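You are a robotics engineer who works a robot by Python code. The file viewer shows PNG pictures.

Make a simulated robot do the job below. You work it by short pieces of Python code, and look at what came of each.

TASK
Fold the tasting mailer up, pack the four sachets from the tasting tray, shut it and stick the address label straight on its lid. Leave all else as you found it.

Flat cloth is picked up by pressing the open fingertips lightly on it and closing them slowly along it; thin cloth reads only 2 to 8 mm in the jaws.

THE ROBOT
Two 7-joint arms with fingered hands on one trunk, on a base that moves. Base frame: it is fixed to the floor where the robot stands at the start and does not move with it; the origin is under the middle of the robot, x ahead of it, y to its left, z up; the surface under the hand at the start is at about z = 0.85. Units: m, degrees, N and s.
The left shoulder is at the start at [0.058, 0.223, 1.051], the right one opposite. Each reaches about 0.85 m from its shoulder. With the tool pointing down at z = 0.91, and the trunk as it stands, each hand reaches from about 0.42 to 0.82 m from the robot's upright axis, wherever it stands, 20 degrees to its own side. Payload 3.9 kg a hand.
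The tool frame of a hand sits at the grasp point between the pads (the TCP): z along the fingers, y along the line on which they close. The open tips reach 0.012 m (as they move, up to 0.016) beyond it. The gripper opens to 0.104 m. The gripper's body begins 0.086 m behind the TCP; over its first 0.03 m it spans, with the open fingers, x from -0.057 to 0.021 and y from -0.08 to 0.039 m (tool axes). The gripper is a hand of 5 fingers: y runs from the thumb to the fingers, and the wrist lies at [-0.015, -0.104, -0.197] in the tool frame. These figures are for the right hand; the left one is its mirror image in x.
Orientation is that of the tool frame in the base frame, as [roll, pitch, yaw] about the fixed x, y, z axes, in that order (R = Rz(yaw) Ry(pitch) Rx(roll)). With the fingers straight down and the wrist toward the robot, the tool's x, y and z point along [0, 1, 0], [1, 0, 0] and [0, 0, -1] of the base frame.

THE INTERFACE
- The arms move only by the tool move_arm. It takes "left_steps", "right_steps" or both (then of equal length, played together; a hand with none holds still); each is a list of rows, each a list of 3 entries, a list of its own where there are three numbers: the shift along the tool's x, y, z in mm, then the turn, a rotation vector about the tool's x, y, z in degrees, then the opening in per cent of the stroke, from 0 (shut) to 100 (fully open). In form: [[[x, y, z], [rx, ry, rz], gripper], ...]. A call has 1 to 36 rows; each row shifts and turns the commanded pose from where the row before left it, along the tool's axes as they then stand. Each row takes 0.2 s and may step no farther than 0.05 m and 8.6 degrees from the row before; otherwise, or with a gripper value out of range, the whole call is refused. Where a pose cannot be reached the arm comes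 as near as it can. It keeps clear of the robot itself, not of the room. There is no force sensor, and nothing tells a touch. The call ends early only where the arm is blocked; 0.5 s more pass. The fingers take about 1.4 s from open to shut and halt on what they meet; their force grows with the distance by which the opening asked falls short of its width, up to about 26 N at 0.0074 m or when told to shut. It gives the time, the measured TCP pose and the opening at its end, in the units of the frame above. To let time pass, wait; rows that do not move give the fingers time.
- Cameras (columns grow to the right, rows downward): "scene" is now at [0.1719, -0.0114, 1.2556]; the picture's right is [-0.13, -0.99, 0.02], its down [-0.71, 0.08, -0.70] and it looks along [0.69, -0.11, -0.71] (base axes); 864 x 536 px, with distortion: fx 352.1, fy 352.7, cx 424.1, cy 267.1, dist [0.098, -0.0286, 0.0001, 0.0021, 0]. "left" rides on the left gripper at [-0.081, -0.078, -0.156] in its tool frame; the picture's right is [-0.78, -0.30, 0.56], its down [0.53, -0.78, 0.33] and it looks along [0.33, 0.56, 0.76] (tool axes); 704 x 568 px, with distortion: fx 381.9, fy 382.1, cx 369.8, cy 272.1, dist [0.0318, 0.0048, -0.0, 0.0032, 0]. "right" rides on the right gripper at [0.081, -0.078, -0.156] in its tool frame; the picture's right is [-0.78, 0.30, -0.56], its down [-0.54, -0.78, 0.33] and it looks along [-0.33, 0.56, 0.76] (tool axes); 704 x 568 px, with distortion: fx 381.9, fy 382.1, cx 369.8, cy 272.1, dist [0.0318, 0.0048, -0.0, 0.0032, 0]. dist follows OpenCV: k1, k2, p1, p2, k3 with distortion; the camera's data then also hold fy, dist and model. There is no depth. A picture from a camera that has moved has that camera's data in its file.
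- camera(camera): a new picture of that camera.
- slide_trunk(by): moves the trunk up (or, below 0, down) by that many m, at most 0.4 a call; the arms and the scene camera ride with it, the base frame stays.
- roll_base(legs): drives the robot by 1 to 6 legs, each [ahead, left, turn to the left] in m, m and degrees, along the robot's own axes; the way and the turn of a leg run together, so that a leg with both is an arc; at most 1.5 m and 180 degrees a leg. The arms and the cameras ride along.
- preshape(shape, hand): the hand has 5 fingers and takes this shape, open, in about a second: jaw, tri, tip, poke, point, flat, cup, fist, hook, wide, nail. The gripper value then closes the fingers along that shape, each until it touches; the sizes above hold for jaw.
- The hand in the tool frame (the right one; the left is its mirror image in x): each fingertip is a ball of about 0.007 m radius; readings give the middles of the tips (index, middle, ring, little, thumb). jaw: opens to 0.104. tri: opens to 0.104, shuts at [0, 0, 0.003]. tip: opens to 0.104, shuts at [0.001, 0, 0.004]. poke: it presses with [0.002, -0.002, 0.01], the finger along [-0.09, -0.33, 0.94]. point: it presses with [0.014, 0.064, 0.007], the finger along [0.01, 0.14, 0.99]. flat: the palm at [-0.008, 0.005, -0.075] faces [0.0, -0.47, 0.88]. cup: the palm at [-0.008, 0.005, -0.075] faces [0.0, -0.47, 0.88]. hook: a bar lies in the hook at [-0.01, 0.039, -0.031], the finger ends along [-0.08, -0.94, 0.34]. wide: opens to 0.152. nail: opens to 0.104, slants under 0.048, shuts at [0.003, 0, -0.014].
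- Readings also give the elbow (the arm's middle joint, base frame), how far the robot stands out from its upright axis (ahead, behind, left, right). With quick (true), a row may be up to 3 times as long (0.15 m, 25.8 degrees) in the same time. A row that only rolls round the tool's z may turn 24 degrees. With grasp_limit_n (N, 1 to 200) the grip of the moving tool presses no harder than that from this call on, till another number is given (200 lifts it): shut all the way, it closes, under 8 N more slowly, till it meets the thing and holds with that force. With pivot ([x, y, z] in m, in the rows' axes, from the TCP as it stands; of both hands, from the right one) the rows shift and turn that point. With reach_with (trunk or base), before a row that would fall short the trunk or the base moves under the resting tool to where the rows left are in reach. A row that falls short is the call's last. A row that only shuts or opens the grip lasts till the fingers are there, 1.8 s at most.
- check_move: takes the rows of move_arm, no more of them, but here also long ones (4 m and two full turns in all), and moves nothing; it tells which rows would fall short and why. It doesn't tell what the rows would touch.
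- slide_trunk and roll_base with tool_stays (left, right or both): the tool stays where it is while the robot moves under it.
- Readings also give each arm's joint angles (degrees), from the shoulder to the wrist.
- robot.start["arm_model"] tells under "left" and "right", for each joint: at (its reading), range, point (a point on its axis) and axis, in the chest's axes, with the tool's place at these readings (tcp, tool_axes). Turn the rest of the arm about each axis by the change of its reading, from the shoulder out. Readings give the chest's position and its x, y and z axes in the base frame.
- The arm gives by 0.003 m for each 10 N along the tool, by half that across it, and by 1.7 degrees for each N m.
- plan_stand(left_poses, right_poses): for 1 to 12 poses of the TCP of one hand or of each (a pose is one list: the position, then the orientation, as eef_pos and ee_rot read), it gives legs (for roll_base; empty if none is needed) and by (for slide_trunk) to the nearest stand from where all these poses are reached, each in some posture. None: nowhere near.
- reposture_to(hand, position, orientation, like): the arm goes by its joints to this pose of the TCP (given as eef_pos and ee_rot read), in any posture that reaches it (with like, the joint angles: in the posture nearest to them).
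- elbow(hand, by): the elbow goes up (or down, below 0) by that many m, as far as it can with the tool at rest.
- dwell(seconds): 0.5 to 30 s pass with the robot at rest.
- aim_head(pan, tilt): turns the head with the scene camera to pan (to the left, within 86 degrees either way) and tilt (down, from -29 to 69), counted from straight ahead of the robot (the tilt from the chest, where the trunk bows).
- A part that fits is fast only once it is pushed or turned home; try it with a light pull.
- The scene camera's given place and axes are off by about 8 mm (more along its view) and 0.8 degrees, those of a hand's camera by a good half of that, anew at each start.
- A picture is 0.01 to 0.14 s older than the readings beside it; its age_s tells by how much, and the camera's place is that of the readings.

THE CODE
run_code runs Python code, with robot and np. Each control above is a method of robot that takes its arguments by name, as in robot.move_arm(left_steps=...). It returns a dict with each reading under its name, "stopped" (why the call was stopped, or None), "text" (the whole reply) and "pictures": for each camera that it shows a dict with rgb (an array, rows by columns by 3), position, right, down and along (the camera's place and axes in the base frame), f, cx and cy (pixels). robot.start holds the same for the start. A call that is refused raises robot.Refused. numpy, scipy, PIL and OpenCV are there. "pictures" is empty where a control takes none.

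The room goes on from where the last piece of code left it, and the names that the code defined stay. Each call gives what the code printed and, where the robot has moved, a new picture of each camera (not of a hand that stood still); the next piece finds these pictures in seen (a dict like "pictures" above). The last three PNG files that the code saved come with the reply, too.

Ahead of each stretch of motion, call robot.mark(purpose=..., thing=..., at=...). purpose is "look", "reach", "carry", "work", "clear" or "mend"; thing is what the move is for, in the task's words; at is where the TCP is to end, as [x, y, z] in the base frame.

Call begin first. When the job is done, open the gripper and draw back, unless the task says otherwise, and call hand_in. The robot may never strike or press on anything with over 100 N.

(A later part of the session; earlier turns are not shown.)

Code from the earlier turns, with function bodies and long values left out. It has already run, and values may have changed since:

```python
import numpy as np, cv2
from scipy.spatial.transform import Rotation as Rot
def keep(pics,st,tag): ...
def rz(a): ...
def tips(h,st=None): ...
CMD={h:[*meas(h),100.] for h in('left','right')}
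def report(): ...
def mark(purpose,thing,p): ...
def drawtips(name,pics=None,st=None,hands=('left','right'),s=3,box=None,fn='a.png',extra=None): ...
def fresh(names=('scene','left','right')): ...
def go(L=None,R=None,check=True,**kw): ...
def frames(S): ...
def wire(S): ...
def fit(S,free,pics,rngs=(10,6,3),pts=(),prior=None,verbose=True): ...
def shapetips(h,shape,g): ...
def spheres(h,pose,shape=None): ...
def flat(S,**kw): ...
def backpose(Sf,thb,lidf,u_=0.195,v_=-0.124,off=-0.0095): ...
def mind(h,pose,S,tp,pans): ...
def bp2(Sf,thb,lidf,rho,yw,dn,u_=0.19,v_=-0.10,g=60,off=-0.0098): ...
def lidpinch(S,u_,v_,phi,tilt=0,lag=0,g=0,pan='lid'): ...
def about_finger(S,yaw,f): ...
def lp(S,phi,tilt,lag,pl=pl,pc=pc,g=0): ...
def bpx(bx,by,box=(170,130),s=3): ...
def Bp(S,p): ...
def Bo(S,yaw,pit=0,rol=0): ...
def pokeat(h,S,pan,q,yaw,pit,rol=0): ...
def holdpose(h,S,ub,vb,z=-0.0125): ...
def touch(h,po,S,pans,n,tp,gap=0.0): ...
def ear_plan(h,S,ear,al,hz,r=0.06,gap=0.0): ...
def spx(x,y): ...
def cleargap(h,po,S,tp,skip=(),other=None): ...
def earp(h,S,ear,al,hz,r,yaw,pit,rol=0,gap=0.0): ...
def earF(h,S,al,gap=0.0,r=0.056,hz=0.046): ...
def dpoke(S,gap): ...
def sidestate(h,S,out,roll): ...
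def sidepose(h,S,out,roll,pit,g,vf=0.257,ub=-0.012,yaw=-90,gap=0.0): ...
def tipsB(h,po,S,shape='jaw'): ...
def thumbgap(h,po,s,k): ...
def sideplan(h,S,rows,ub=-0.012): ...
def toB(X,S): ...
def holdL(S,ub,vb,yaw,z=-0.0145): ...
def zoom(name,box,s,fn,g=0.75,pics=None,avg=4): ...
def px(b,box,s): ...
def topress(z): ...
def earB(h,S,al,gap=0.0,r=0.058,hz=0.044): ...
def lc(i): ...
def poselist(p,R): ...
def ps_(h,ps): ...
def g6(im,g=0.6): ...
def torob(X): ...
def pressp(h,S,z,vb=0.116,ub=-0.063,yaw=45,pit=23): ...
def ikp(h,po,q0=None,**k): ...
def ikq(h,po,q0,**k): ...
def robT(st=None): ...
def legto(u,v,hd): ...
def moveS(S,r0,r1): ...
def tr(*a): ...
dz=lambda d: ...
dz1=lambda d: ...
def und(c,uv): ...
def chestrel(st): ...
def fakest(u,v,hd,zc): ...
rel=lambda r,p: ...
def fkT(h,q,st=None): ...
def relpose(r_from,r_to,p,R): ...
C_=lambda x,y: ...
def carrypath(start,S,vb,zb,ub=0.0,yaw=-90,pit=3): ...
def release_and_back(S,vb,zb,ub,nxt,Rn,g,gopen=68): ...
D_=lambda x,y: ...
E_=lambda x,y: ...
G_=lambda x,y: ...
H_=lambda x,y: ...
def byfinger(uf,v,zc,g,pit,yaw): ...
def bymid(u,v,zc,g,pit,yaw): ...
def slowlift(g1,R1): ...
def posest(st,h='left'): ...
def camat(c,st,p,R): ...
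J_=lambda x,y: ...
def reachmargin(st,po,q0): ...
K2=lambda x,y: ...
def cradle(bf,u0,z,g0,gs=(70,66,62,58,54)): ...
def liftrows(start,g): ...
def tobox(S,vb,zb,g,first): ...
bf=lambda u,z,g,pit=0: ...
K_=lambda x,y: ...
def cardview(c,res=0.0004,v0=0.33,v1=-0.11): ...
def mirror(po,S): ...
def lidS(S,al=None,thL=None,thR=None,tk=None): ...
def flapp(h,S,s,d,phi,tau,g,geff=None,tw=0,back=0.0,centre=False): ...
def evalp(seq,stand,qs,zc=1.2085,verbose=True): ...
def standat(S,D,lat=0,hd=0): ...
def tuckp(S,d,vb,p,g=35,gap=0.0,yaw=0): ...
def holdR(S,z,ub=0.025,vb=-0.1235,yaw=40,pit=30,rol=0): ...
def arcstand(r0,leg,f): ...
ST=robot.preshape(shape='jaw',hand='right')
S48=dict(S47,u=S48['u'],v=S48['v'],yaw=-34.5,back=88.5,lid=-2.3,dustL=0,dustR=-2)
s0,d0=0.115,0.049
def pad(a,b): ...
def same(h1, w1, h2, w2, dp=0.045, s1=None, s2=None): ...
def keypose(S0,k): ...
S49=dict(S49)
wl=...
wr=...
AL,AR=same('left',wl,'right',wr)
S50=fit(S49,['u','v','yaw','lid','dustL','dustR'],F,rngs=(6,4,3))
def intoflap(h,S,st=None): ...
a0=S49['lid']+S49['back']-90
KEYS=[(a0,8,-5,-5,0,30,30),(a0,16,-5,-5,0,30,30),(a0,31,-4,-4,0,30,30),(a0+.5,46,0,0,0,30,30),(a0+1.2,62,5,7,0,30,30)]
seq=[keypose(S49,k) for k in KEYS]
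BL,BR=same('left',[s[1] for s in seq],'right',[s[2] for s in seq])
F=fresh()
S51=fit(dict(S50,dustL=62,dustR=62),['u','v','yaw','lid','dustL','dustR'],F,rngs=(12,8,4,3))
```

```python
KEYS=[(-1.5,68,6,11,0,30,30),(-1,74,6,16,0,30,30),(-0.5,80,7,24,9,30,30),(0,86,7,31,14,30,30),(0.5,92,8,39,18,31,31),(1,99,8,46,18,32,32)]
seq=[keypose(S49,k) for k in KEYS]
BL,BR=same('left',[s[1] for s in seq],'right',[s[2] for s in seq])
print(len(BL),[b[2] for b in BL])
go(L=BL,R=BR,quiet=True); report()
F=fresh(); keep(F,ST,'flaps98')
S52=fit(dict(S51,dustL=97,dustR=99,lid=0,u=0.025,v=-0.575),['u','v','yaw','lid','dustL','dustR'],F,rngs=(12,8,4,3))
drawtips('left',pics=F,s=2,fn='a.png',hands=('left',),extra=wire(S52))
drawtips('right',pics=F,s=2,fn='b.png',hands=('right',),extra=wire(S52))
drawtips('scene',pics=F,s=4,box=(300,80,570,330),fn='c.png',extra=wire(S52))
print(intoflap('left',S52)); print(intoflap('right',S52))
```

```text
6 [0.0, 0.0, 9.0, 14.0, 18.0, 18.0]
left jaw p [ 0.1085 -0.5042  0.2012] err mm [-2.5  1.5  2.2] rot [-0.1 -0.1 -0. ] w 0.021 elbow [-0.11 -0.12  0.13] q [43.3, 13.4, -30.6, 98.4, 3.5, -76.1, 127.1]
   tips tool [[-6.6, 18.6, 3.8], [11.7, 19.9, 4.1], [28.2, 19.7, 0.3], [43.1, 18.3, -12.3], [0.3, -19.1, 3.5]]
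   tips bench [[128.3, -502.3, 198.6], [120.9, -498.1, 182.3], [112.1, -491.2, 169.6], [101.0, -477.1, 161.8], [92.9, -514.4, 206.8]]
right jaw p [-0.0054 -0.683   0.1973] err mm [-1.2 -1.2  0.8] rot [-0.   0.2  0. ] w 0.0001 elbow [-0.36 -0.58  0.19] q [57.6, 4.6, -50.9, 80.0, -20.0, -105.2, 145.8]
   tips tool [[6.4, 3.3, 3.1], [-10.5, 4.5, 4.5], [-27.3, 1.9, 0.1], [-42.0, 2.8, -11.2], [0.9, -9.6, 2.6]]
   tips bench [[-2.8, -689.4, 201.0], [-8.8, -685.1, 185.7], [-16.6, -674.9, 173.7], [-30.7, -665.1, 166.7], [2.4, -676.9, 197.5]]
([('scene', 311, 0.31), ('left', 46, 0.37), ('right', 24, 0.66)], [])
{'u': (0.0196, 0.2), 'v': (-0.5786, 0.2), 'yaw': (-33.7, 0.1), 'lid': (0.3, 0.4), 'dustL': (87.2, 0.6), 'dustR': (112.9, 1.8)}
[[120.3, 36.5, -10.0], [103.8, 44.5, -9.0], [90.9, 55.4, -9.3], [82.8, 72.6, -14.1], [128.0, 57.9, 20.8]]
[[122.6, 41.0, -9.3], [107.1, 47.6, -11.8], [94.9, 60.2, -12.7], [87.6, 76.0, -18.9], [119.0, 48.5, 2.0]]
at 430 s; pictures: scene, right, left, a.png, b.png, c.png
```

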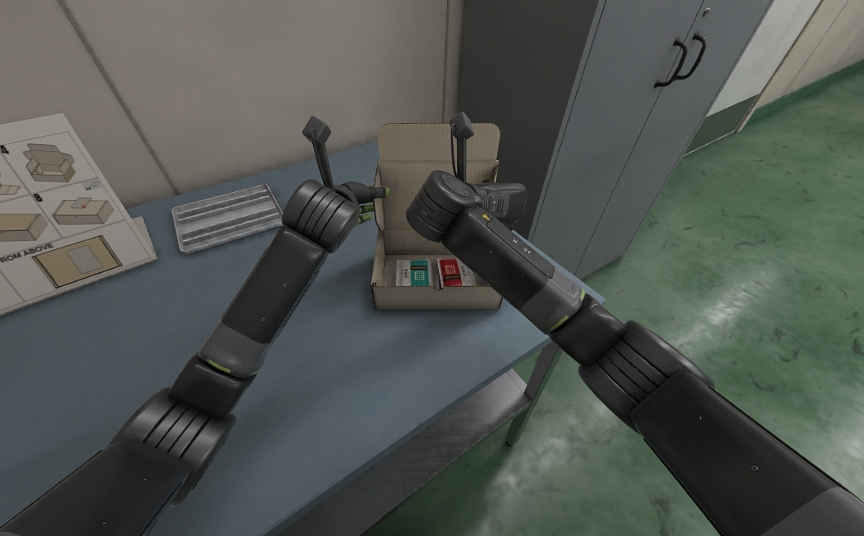

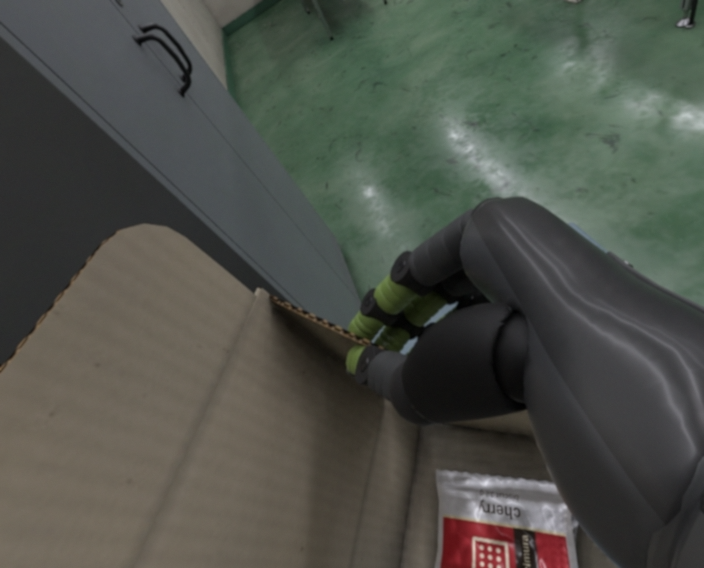

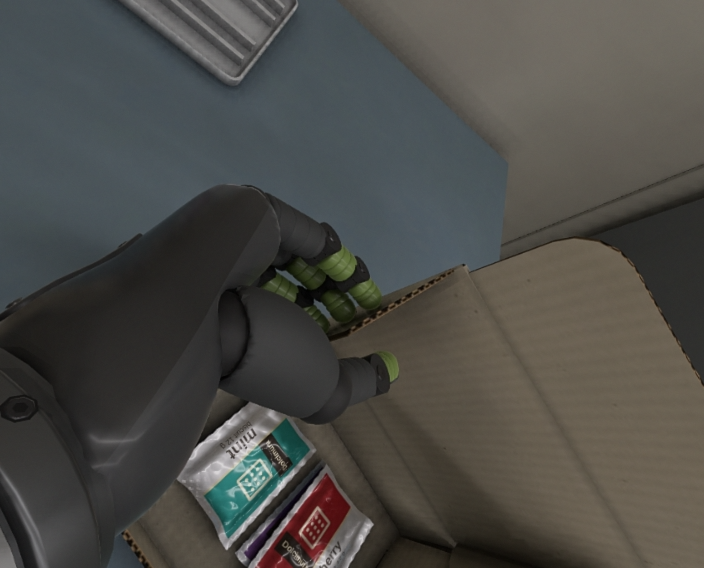

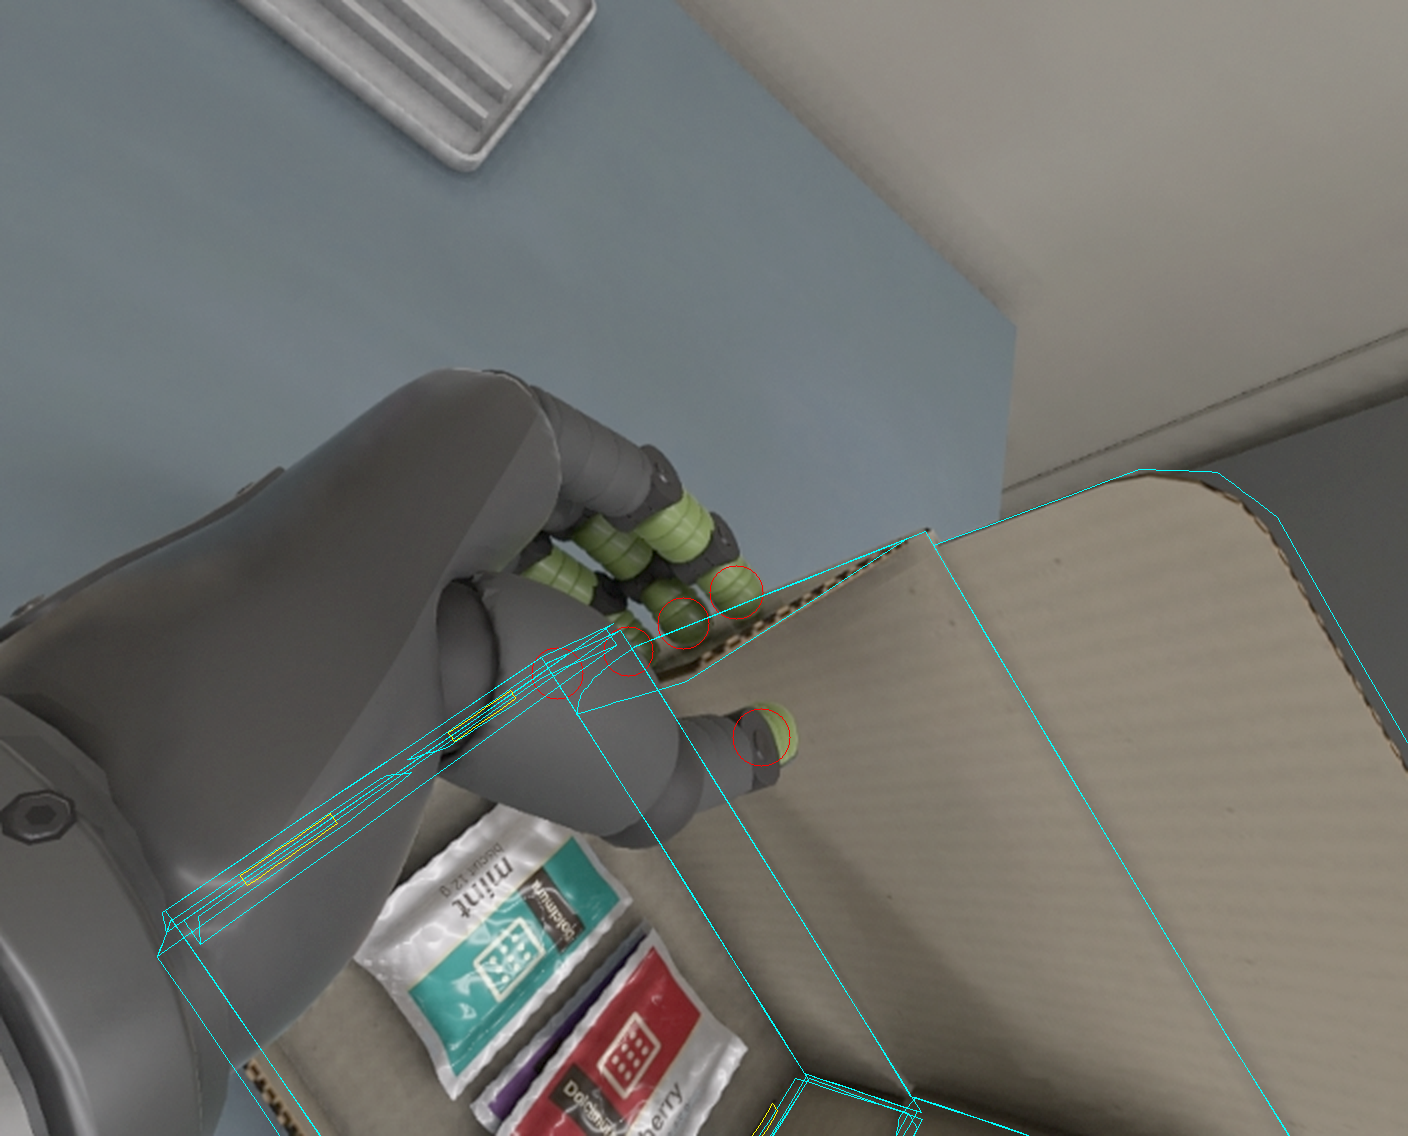

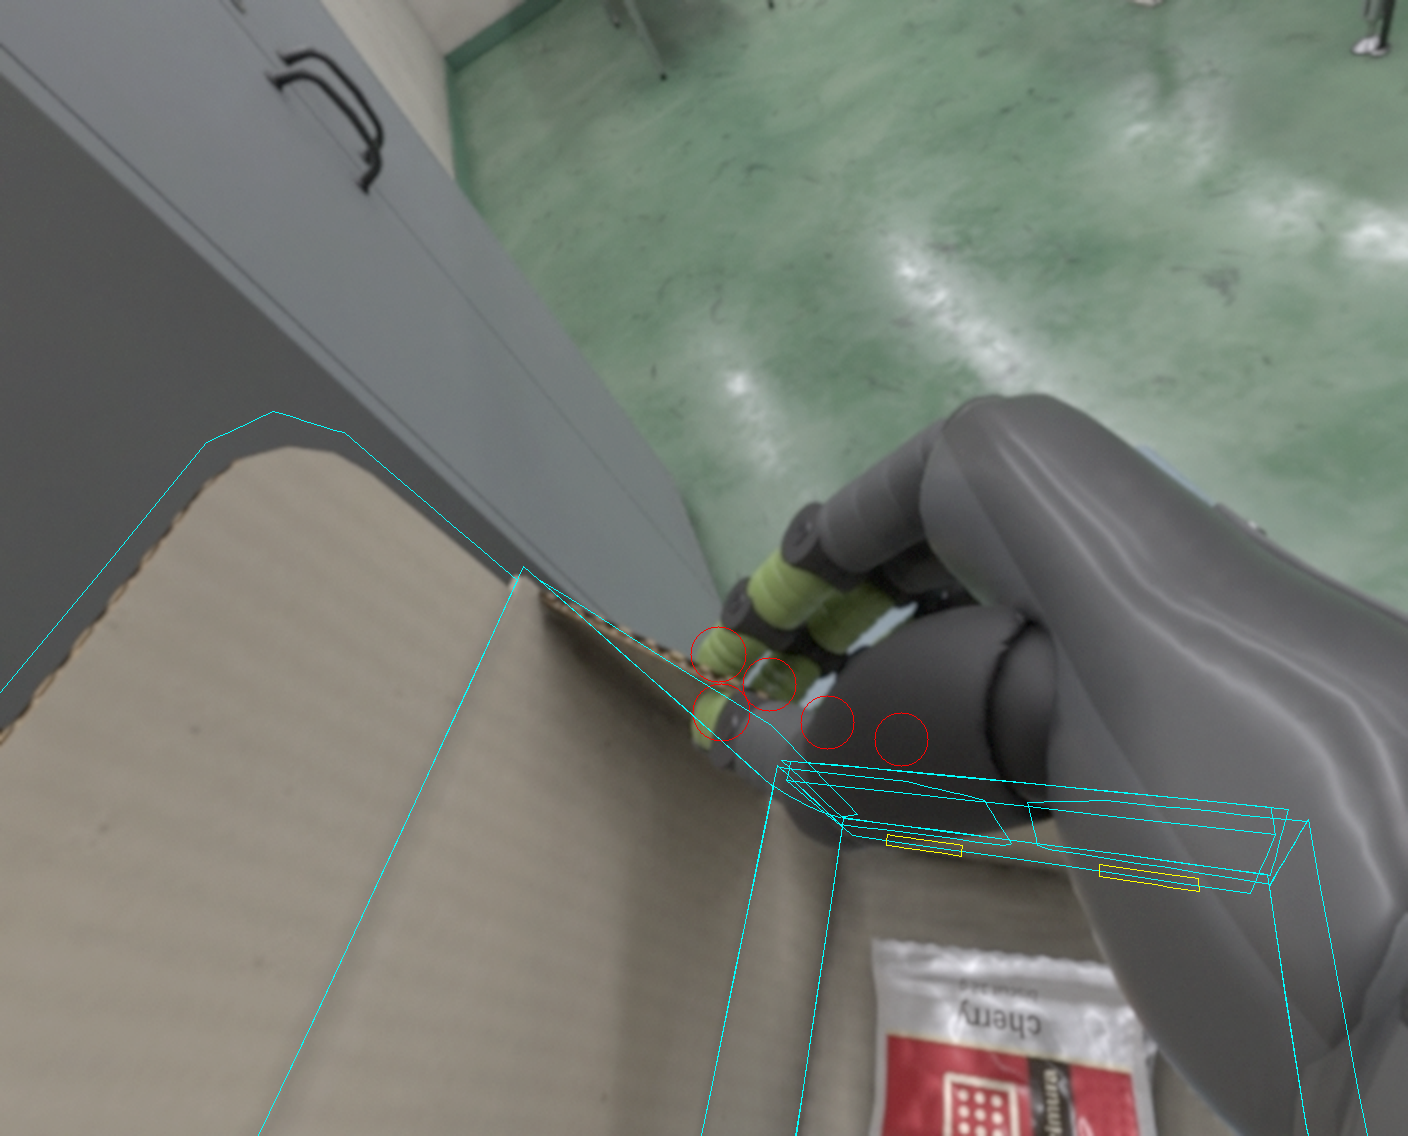

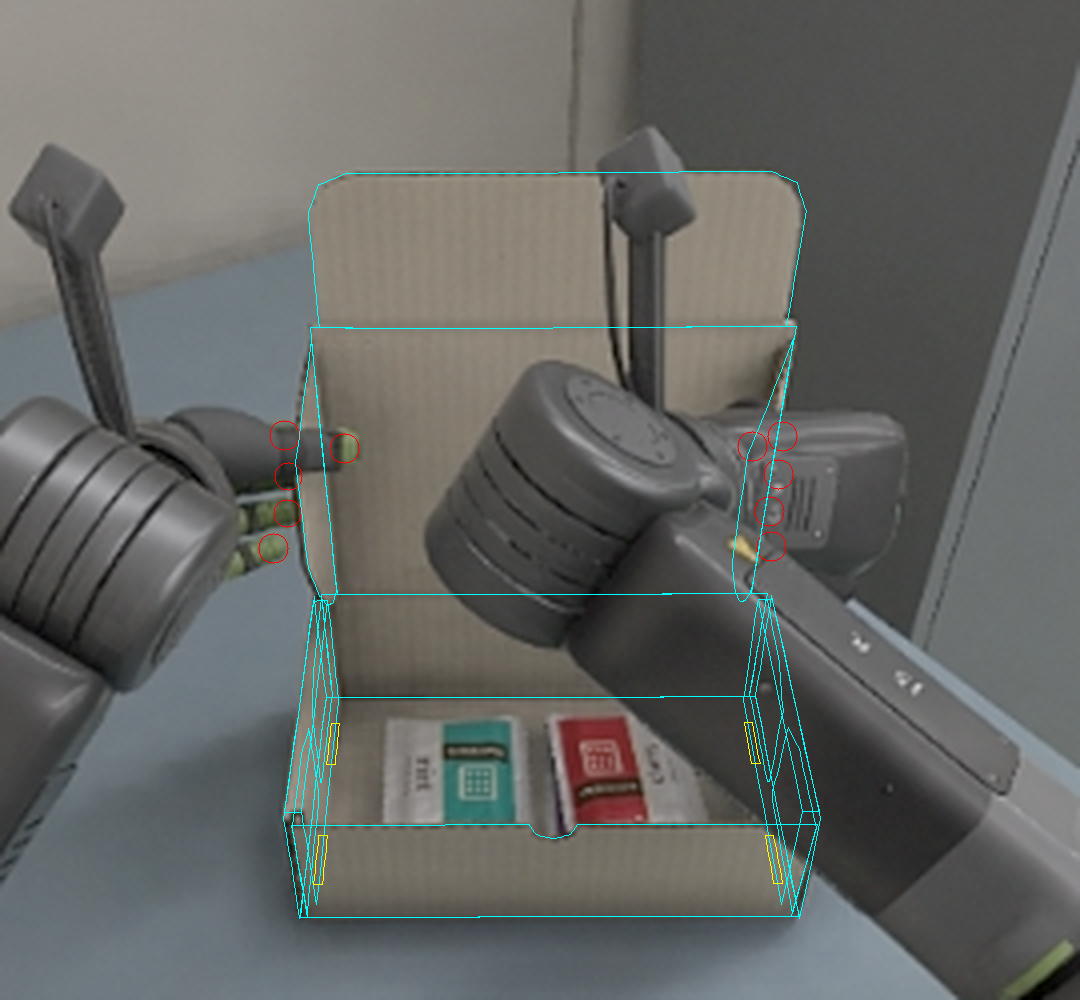

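```python
S52=dict(S52,dustL=86.5,dustR=110.5)
def fingermid(h,g):
    tp=shapetips(h,'jaw',g); return (tp[0]+tp[1])/2
def grab(h,S,pn,tool):
    R_,t=frames(S)[pn]; return (CMD[h][0]+CMD[h][1]@tool-t)@R_
def follow(h,S,pn,q,tool,Rw,g):
    R_,t=frames(S)[pn]; return [t+R_@q-Rw@tool,Rw,g]
def boxrot(S,axis,deg): return Rot.from_rotvec(rz(S['yaw'])@np.array(axis,float)*np.radians(deg)).as_matrix()
tL=fingermid('left',18); tR=np.array([-0.001,-0.002,0.003])
qLf=grab('left',S52,'dustL',tL); qRf=grab('right',S52,'dustR',tR); print(qLf,qRf)
RL0,RR0=CMD['left'][1],CMD['right'][1]
BL=[];BR=[]
for f in (0.5,1):
    S=dict(S52,dustL=86.5+14*f)
    BL.append(follow('left',S,'dustL',qLf-[0,0.0012*f,0],tL,rz(4*f)@RL0,18)); BR.append(follow('right',S,'dustR',qRf,tR,rz(5*f)@RR0,0))
print(np.round((BL[-1][0]-CMD['left'][0])*1000,1))
go(L=BL,R=BR,quiet=True); report()
F=fresh(); keep(F,ST,'flaps100')
S53=fit(dict(S52,dustL=99),['u','v','yaw','lid','dustL','dustR'],F,rngs=(8,4,3))
drawtips('left',pics=F,s=2,fn='a.png',hands=('left',),extra=wire(S53))
drawtips('right',pics=F,s=2,fn='b.png',hands=('right',),extra=wire(S53))
drawtips('scene',pics=F,s=4,box=(300,80,570,330),fn='c.png',extra=wire(S53))
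print(intoflap('left',S53)); print(intoflap('right',S53))
```

```text
[ 0.26551843  0.151015   -0.00698324] [ 0.27029037 -0.15893202 -0.00161133]
[-4.9 -8.8 -0. ]
left jaw p [ 0.1046 -0.5127  0.199 ] err mm [-1.4  1.7 -0. ] rot [-0.   0.3  0. ] w 0.0182 elbow [-0.12 -0.13  0.14] q [44.7, 11.8, -33.7, 97.4, -0.9, -79.1, 132.3]
   tips tool [[-6.1, 15.6, 4.3], [11.0, 17.1, 5.7], [26.8, 17.6, -0.6], [43.6, 19.2, -11.9], [-0.3, -16.6, 3.4]]
   tips bench [[121.7, -511.1, 196.9], [115.1, -508.5, 181.2], [106.0, -499.7, 169.7], [96.0, -485.8, 158.9], [92.1, -522.9, 204.2]]
right jaw p [-0.0054 -0.6833  0.1975] err mm [-1.2 -1.3  1. ] rot [-0.1  0.2  0.1] w 0.0001 elbow [-0.38 -0.59  0.18] q [56.4, 7.3, -50.5, 84.0, -17.9, -102.0, 143.2]
   tips tool [[5.3, 4.9, 3.1], [-11.2, 4.3, 4.3], [-27.3, 1.9, 0.1], [-42.0, 2.8, -11.2], [0.7, -8.0, 3.5]]
   tips bench [[-3.5, -690.5, 200.1], [-8.9, -685.2, 185.4], [-17.3, -676.2, 173.9], [-32.1, -667.6, 166.9], [1.6, -678.2, 196.9]]
([('scene', 296, 0.41), ('left', 48, 0.61), ('right', 30, 0.43)], [])
{'u': (0.0187, 0.2), 'v': (-0.5782, 0.2), 'yaw': (-33.4, 0.1), 'lid': (0.8, 0.3), 'dustL': (104.2, 0.9), 'dustR': (112.3, 2.5)}
[[118.9, 32.9, -9.1], [103.1, 39.8, -9.4], [91.5, 51.1, -14.7], [80.4, 65.0, -24.4], [126.0, 57.1, 11.7]]
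[[122.1, 39.2, -9.5], [107.3, 46.4, -10.9], [95.6, 58.4, -12.7], [88.4, 73.8, -20.1], [118.9, 46.4, 1.7]]
at 431 s; pictures: scene, right, left, a.png, b.png, c.png
```

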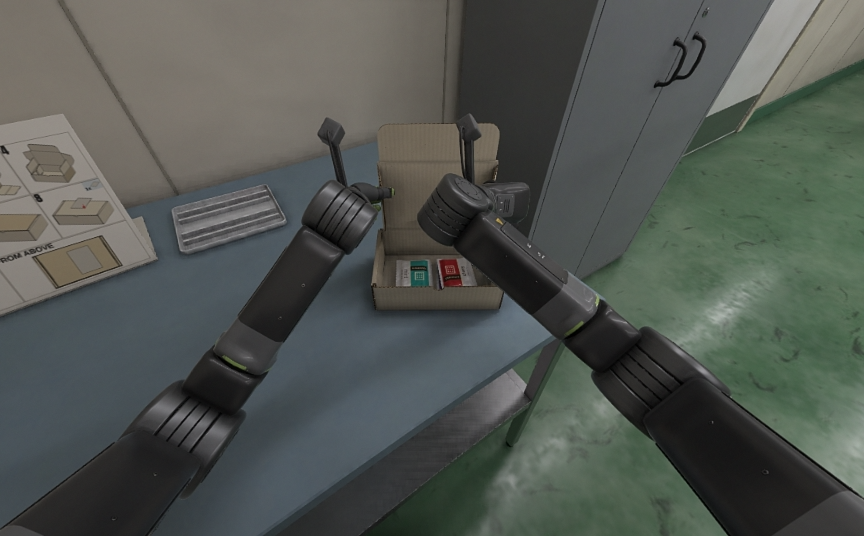

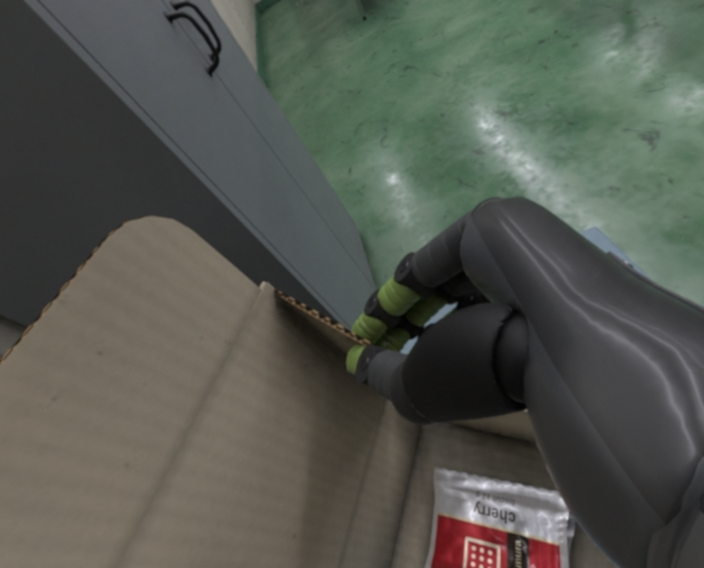

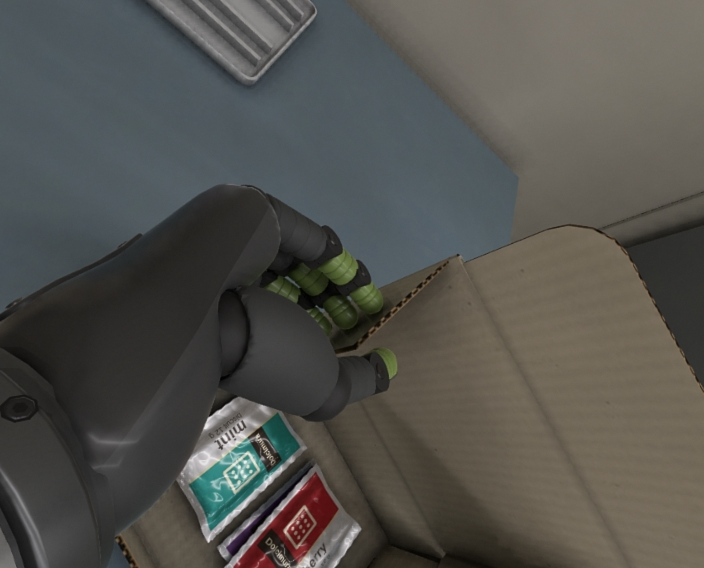

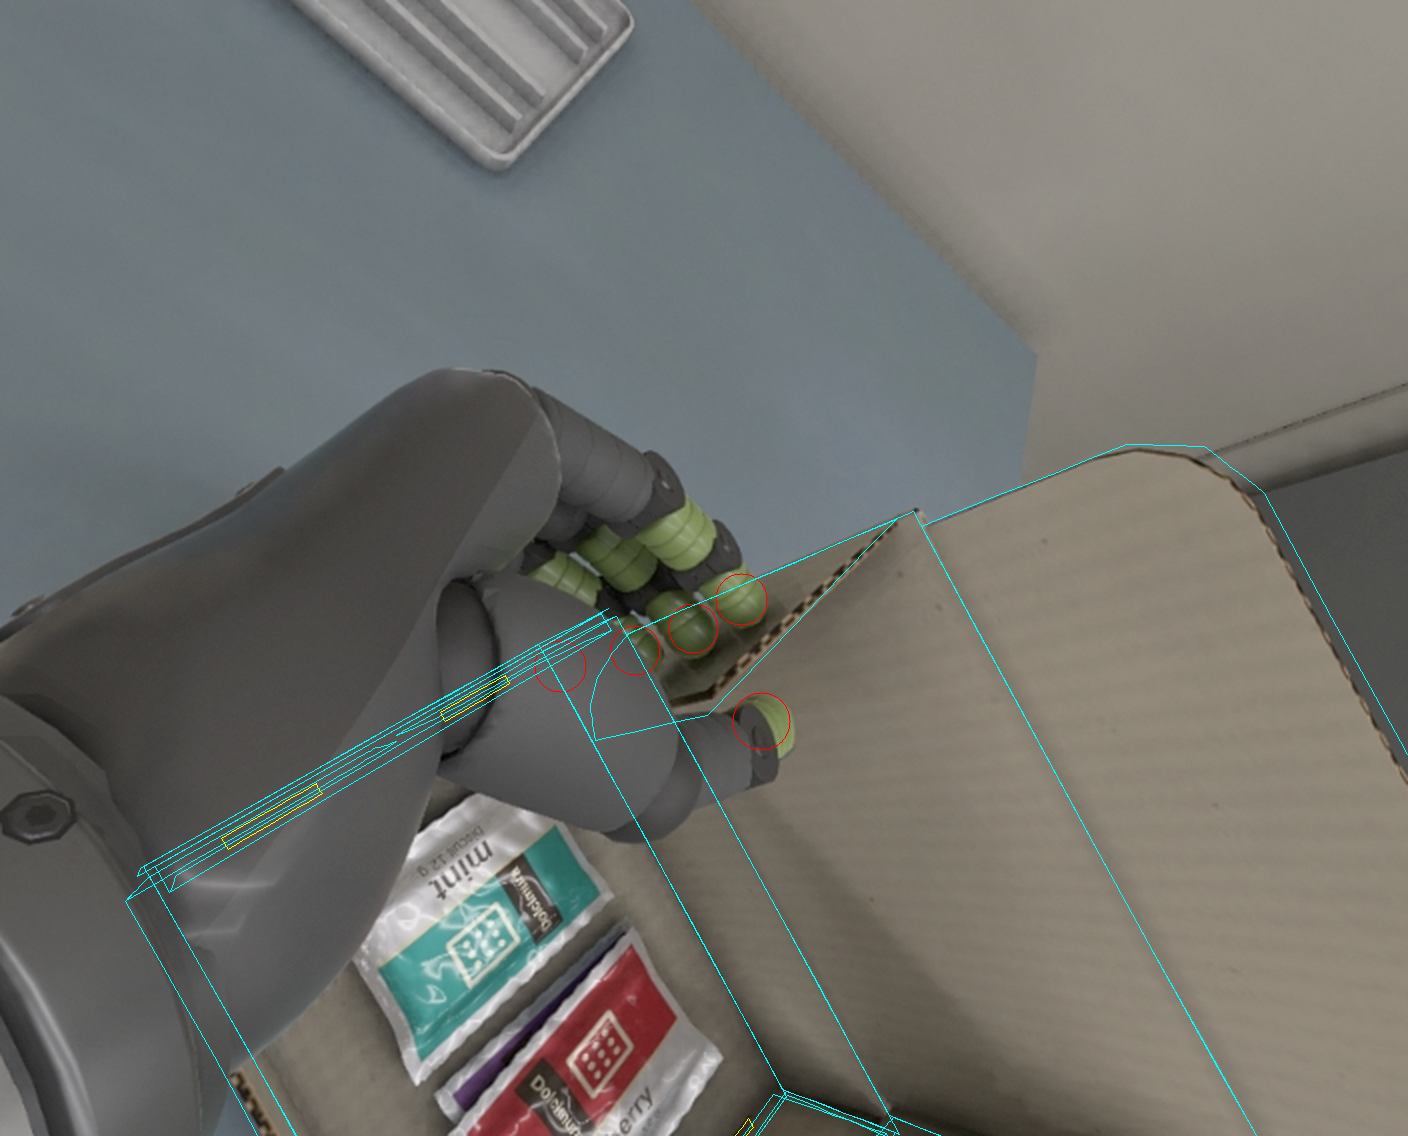

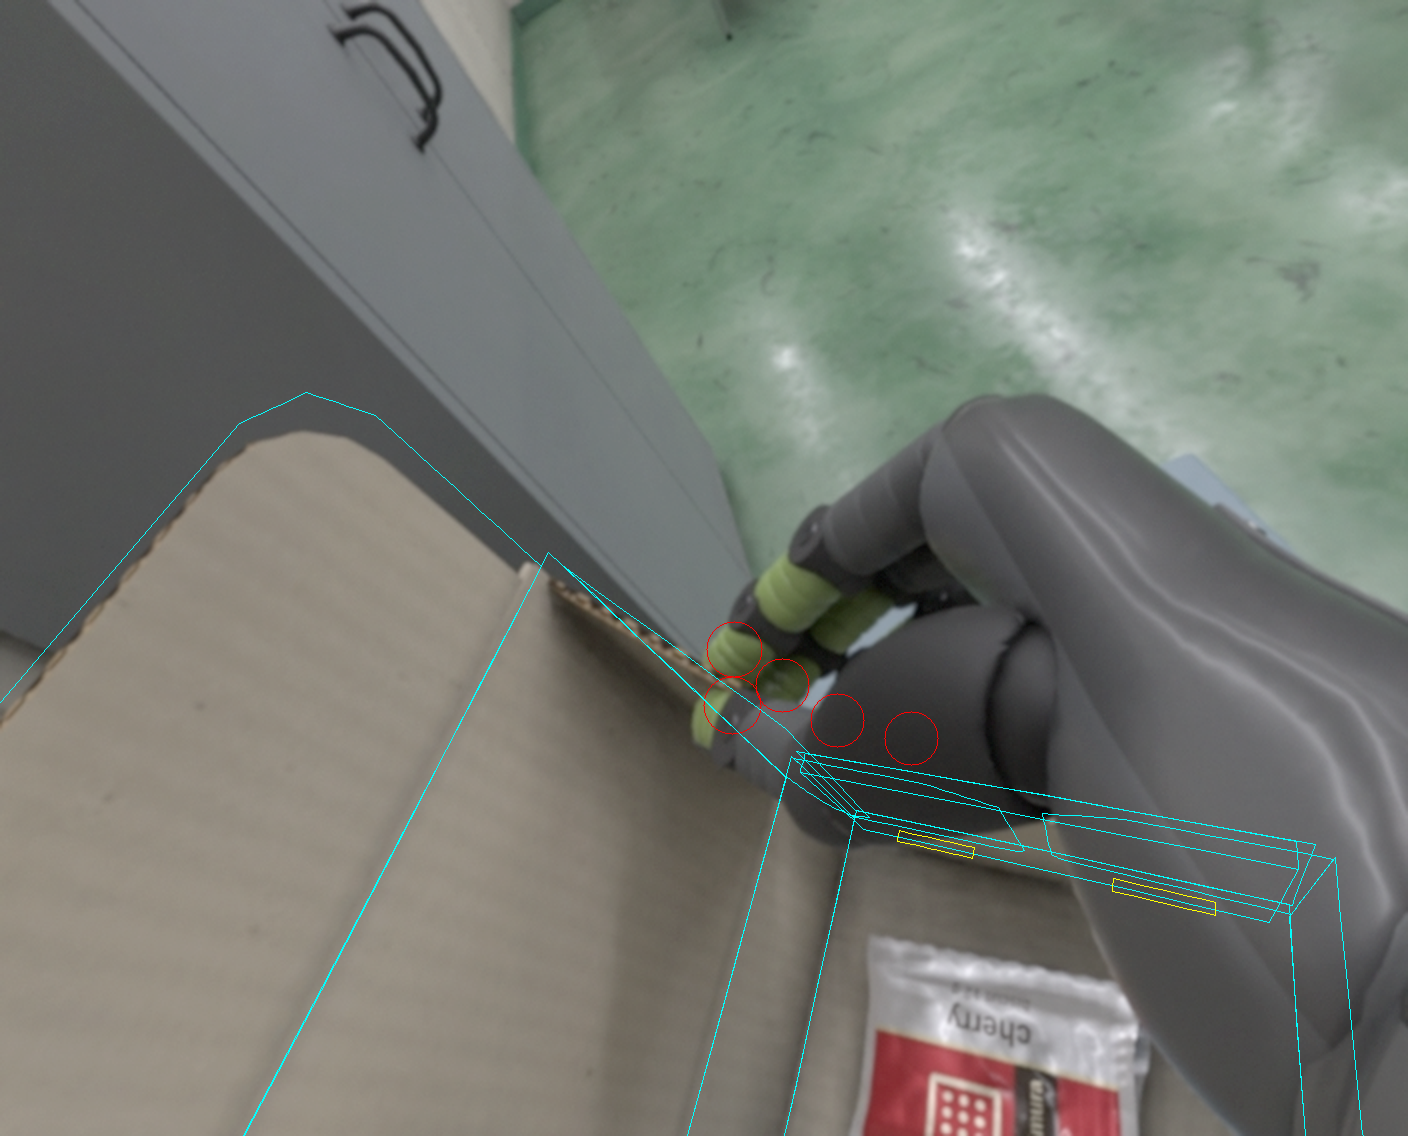

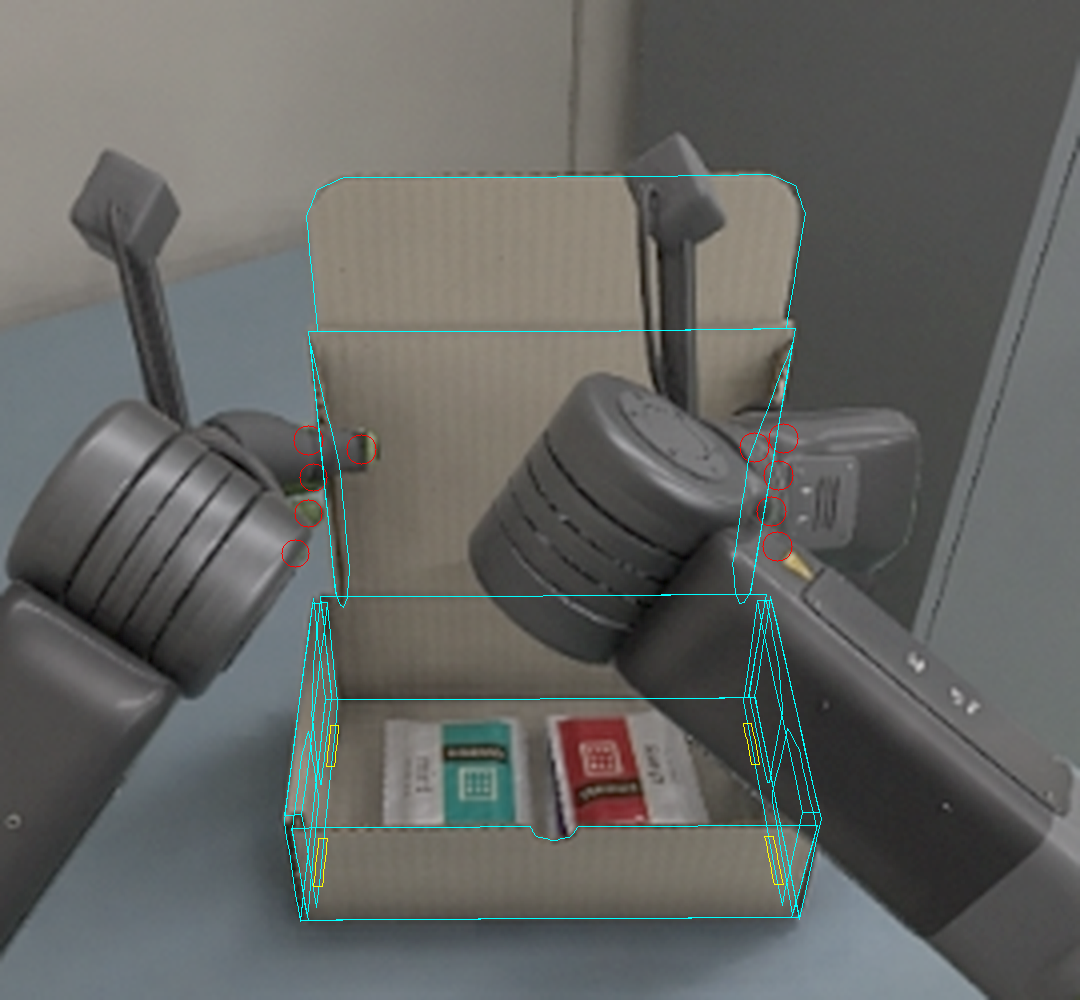

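```python
S53=dict(S53,dustL=103.5,dustR=109)
qLf=grab('left',S53,'dustL',tL); qRf=grab('right',S53,'dustR',tR); print(qLf,qRf)
RL0,RR0=CMD['left'][1],CMD['right'][1]; a0=S53['lid']+S53['back']-90
def lowered(al,rhoL,rhoR):
    S=lidS(S53,al)
    return S,follow('left',S,'dustL',qLf,tL,boxrot(S,[0,-1,0],rhoL)@RL0,18),follow('right',S,'dustR',qRf,tR,boxrot(S,[0,-1,0],rhoR)@RR0,0)
tpL=np.array(ST['left_fingertips']); tpR=np.array(ST['right_fingertips'])
for al in (46,50):
    for rho in (5,15,25):
        S,a,b=lowered(al,rho,rho)
        nm=set(spheres('left',a,tpL)[2])
        print(al,rho,cleargap('left',a,S,tpL,skip=[(f,'dustL') for f in nm]),mind('left',a,S,tpL,['tuck','lid']),cleargap('right',b,S,tpR,skip=[(f,'dustR') for f in nm],other=spheres('left',a,tpL)),mind('right',b,S,tpR,['tuck','lid']))
        Rr,t=frames(S)['dustR']; X=b[0]+tpR@b[1].T; print('     R tips in flap',np.round(((X-t)@Rr*[1,-1,1]-[0.1545,0.112,0])*1000).tolist())
        Rr,t=frames(S)['dustL']; X=a[0]+tpL@a[1].T; print('     L tips in flap',np.round(((X-t)@Rr-[0.1545,0.112,0])*1000).tolist())
```

```text
[ 0.265857    0.14714067 -0.00845499] [ 2.70670517e-01 -1.57533196e-01  1.80261579e-04]
46 5 (8, 'little3|stripL') (np.float64(0.020993808556988222), 'index3|lid') (14, 'little3|stripR') (np.float64(0.030126189512167723), 'index3|lid')
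     R tips in flap [[117.0, 38.0, -5.0], [111.0, 53.0, -8.0], [110.0, 69.0, -11.0], [117.0, 85.0, -18.0], [117.0, 46.0, 6.0]]
     L tips in flap [[114.0, 27.0, -7.0], [107.0, 43.0, -9.0], [106.0, 58.0, -15.0], [109.0, 76.0, -25.0], [132.0, 42.0, 17.0]]
46 15 (4, 'little3|stripL') (np.float64(0.02161646045697104), 'index3|lid') (9, 'little2|stripR') (np.float64(0.030442002858708656), 'index3|lid')
     R tips in flap [[118.0, 38.0, -5.0], [110.0, 52.0, -8.0], [106.0, 68.0, -11.0], [109.0, 85.0, -17.0], [117.0, 46.0, 6.0]]
     L tips in flap [[116.0, 28.0, -7.0], [106.0, 42.0, -9.0], [102.0, 57.0, -15.0], [101.0, 75.0, -25.0], [131.0, 45.0, 16.0]]
46 25 (1, 'little3|stripL') (np.float64(0.02246782570812845), 'index3|lid') (2, 'little1|front') (np.float64(0.030926490893759005), 'index3|lid')
     R tips in flap [[119.0, 38.0, -5.0], [108.0, 50.0, -8.0], [102.0, 66.0, -10.0], [102.0, 83.0, -17.0], [117.0, 46.0, 6.0]]
     L tips in flap [[117.0, 29.0, -7.0], [105.0, 41.0, -8.0], [98.0, 55.0, -14.0], [94.0, 72.0, -24.0], [130.0, 49.0, 15.0]]
50 5 (1, 'little3|stripL') (np.float64(0.020813273907758435), 'index3|lid') (8, 'little3|inR') (np.float64(0.030049393123493633), 'index3|lid')
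     R tips in flap [[117.0, 38.0, -5.0], [112.0, 53.0, -8.0], [112.0, 69.0, -11.0], [120.0, 85.0, -18.0], [117.0, 46.0, 6.0]]
     L tips in flap [[114.0, 27.0, -7.0], [107.0, 43.0, -9.0], [108.0, 59.0, -15.0], [112.0, 76.0, -25.0], [132.0, 41.0, 17.0]]
50 15 (-4, 'little3|stripL') (np.float64(0.02133873233453168), 'index3|lid') (3, 'little2|stripR') (np.float64(0.03029475122117526), 'index3|lid')
     R tips in flap [[118.0, 38.0, -5.0], [110.0, 52.0, -8.0], [108.0, 68.0, -11.0], [112.0, 85.0, -18.0], [117.0, 46.0, 6.0]]
     L tips in flap [[115.0, 28.0, -7.0], [106.0, 42.0, -9.0], [104.0, 58.0, -15.0], [104.0, 75.0, -25.0], [132.0, 44.0, 16.0]]
50 25 (-7, 'little3|stripL') (np.float64(0.022101342629355154), 'index3|lid') (-6, 'little1|front') (np.float64(0.030713257284088122), 'index3|lid')
     R tips in flap [[119.0, 38.0, -5.0], [109.0, 51.0, -8.0], [104.0, 67.0, -10.0], [105.0, 84.0, -17.0], [117.0, 46.0, 6.0]]
     L tips in flap [[116.0, 28.0, -7.0], [105.0, 41.0, -8.0], [100.0, 56.0, -14.0], [97.0, 73.0, -25.0], [131.0, 47.0, 15.0]]
at 431 s; pictures: none, as the robot has not moved
```

```python
def lowrows(als,e=46):
    o=[lowered(a,8*(a-a0)/(e-a0),14*(a-a0)/(e-a0)) for a in als]; return [x[1] for x in o],[x[2] for x in o]
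BL,BR=lowrows([3,7,12,17,22,27,32])
mark('work','mailer lid',lowered(46,8,14)[2][0])
go(L=BL,R=BR,quiet=True,grasp_limit_n=15); report()
F=fresh(); keep(F,ST,'lid32')
S54=fit(lidS(S53,32),['u','v','yaw','lid','dustL','dustR'],F,rngs=(12,8,4,3))
drawtips('left',pics=F,s=2,fn='a.png',hands=('left',),extra=wire(S54))
drawtips('right',pics=F,s=2,fn='b.png',hands=('right',),extra=wire(S54))
drawtips('scene',pics=F,s=4,box=(300,80,570,330),fn='c.png',extra=wire(S54))
print(intoflap('left',S54)); print(intoflap('right',S54))
```

```text
left jaw p [ 0.0575 -0.4812  0.1642] err mm [-2.   2.6  2.6] rot [ 0.1 -0.1  0.1] w 0.0183 elbow [-0.15 -0.08  0.09] q [32.4, 15.8, -36.9, 109.1, -10.7, -74.6, 138.6]
   tips tool [[-6.1, 15.6, 4.3], [11.9, 16.7, 4.1], [26.8, 17.6, -0.6], [43.6, 19.2, -11.9], [-0.3, -16.6, 3.4]]
   tips bench [[74.7, -479.6, 163.4], [68.3, -476.5, 146.9], [61.5, -469.9, 134.4], [52.4, -456.8, 121.9], [44.5, -491.0, 168.9]]
right jaw p [-0.054  -0.6505  0.1577] err mm [-2.4  0.3  2.5] rot [0.2 0.2 0.2] w 0.0002 elbow [-0.43 -0.59  0.13] q [44.7, 12.6, -55.9, 97.3, -29.3, -102.0, 153.4]
   tips tool [[6.2, 6.4, 4.2], [-11.0, 4.5, 4.6], [-26.8, -1.8, -1.6], [-42.0, 2.8, -11.2], [2.5, -6.6, 2.4]]
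   tips bench [[-52.1, -659.4, 161.5], [-55.5, -653.8, 145.5], [-61.6, -641.8, 133.4], [-75.9, -637.8, 122.3], [-48.0, -646.5, 159.7]]
([('scene', 189, 0.61), ('left', 58, 0.34), ('right', 10, 0.88)], [])
{'u': (0.0211, 0.3), 'v': (-0.5799, 0.3), 'yaw': (-31.8, 0.3), 'lid': (30.3, 0.1), 'dustL': (99.8, 0.7), 'dustR': (103.0, 1.2)}
[[118.1, 35.7, -7.7], [107.0, 49.8, -9.4], [100.6, 63.4, -13.8], [96.6, 80.9, -23.3], [132.4, 54.5, 15.0]]
[[122.8, 49.1, -5.2], [111.5, 62.2, -5.2], [106.5, 79.3, -2.0], [103.6, 95.8, -10.0], [122.7, 55.7, 6.7]]
at 433 s; pictures: scene, right, left, a.png, b.png, c.png
```

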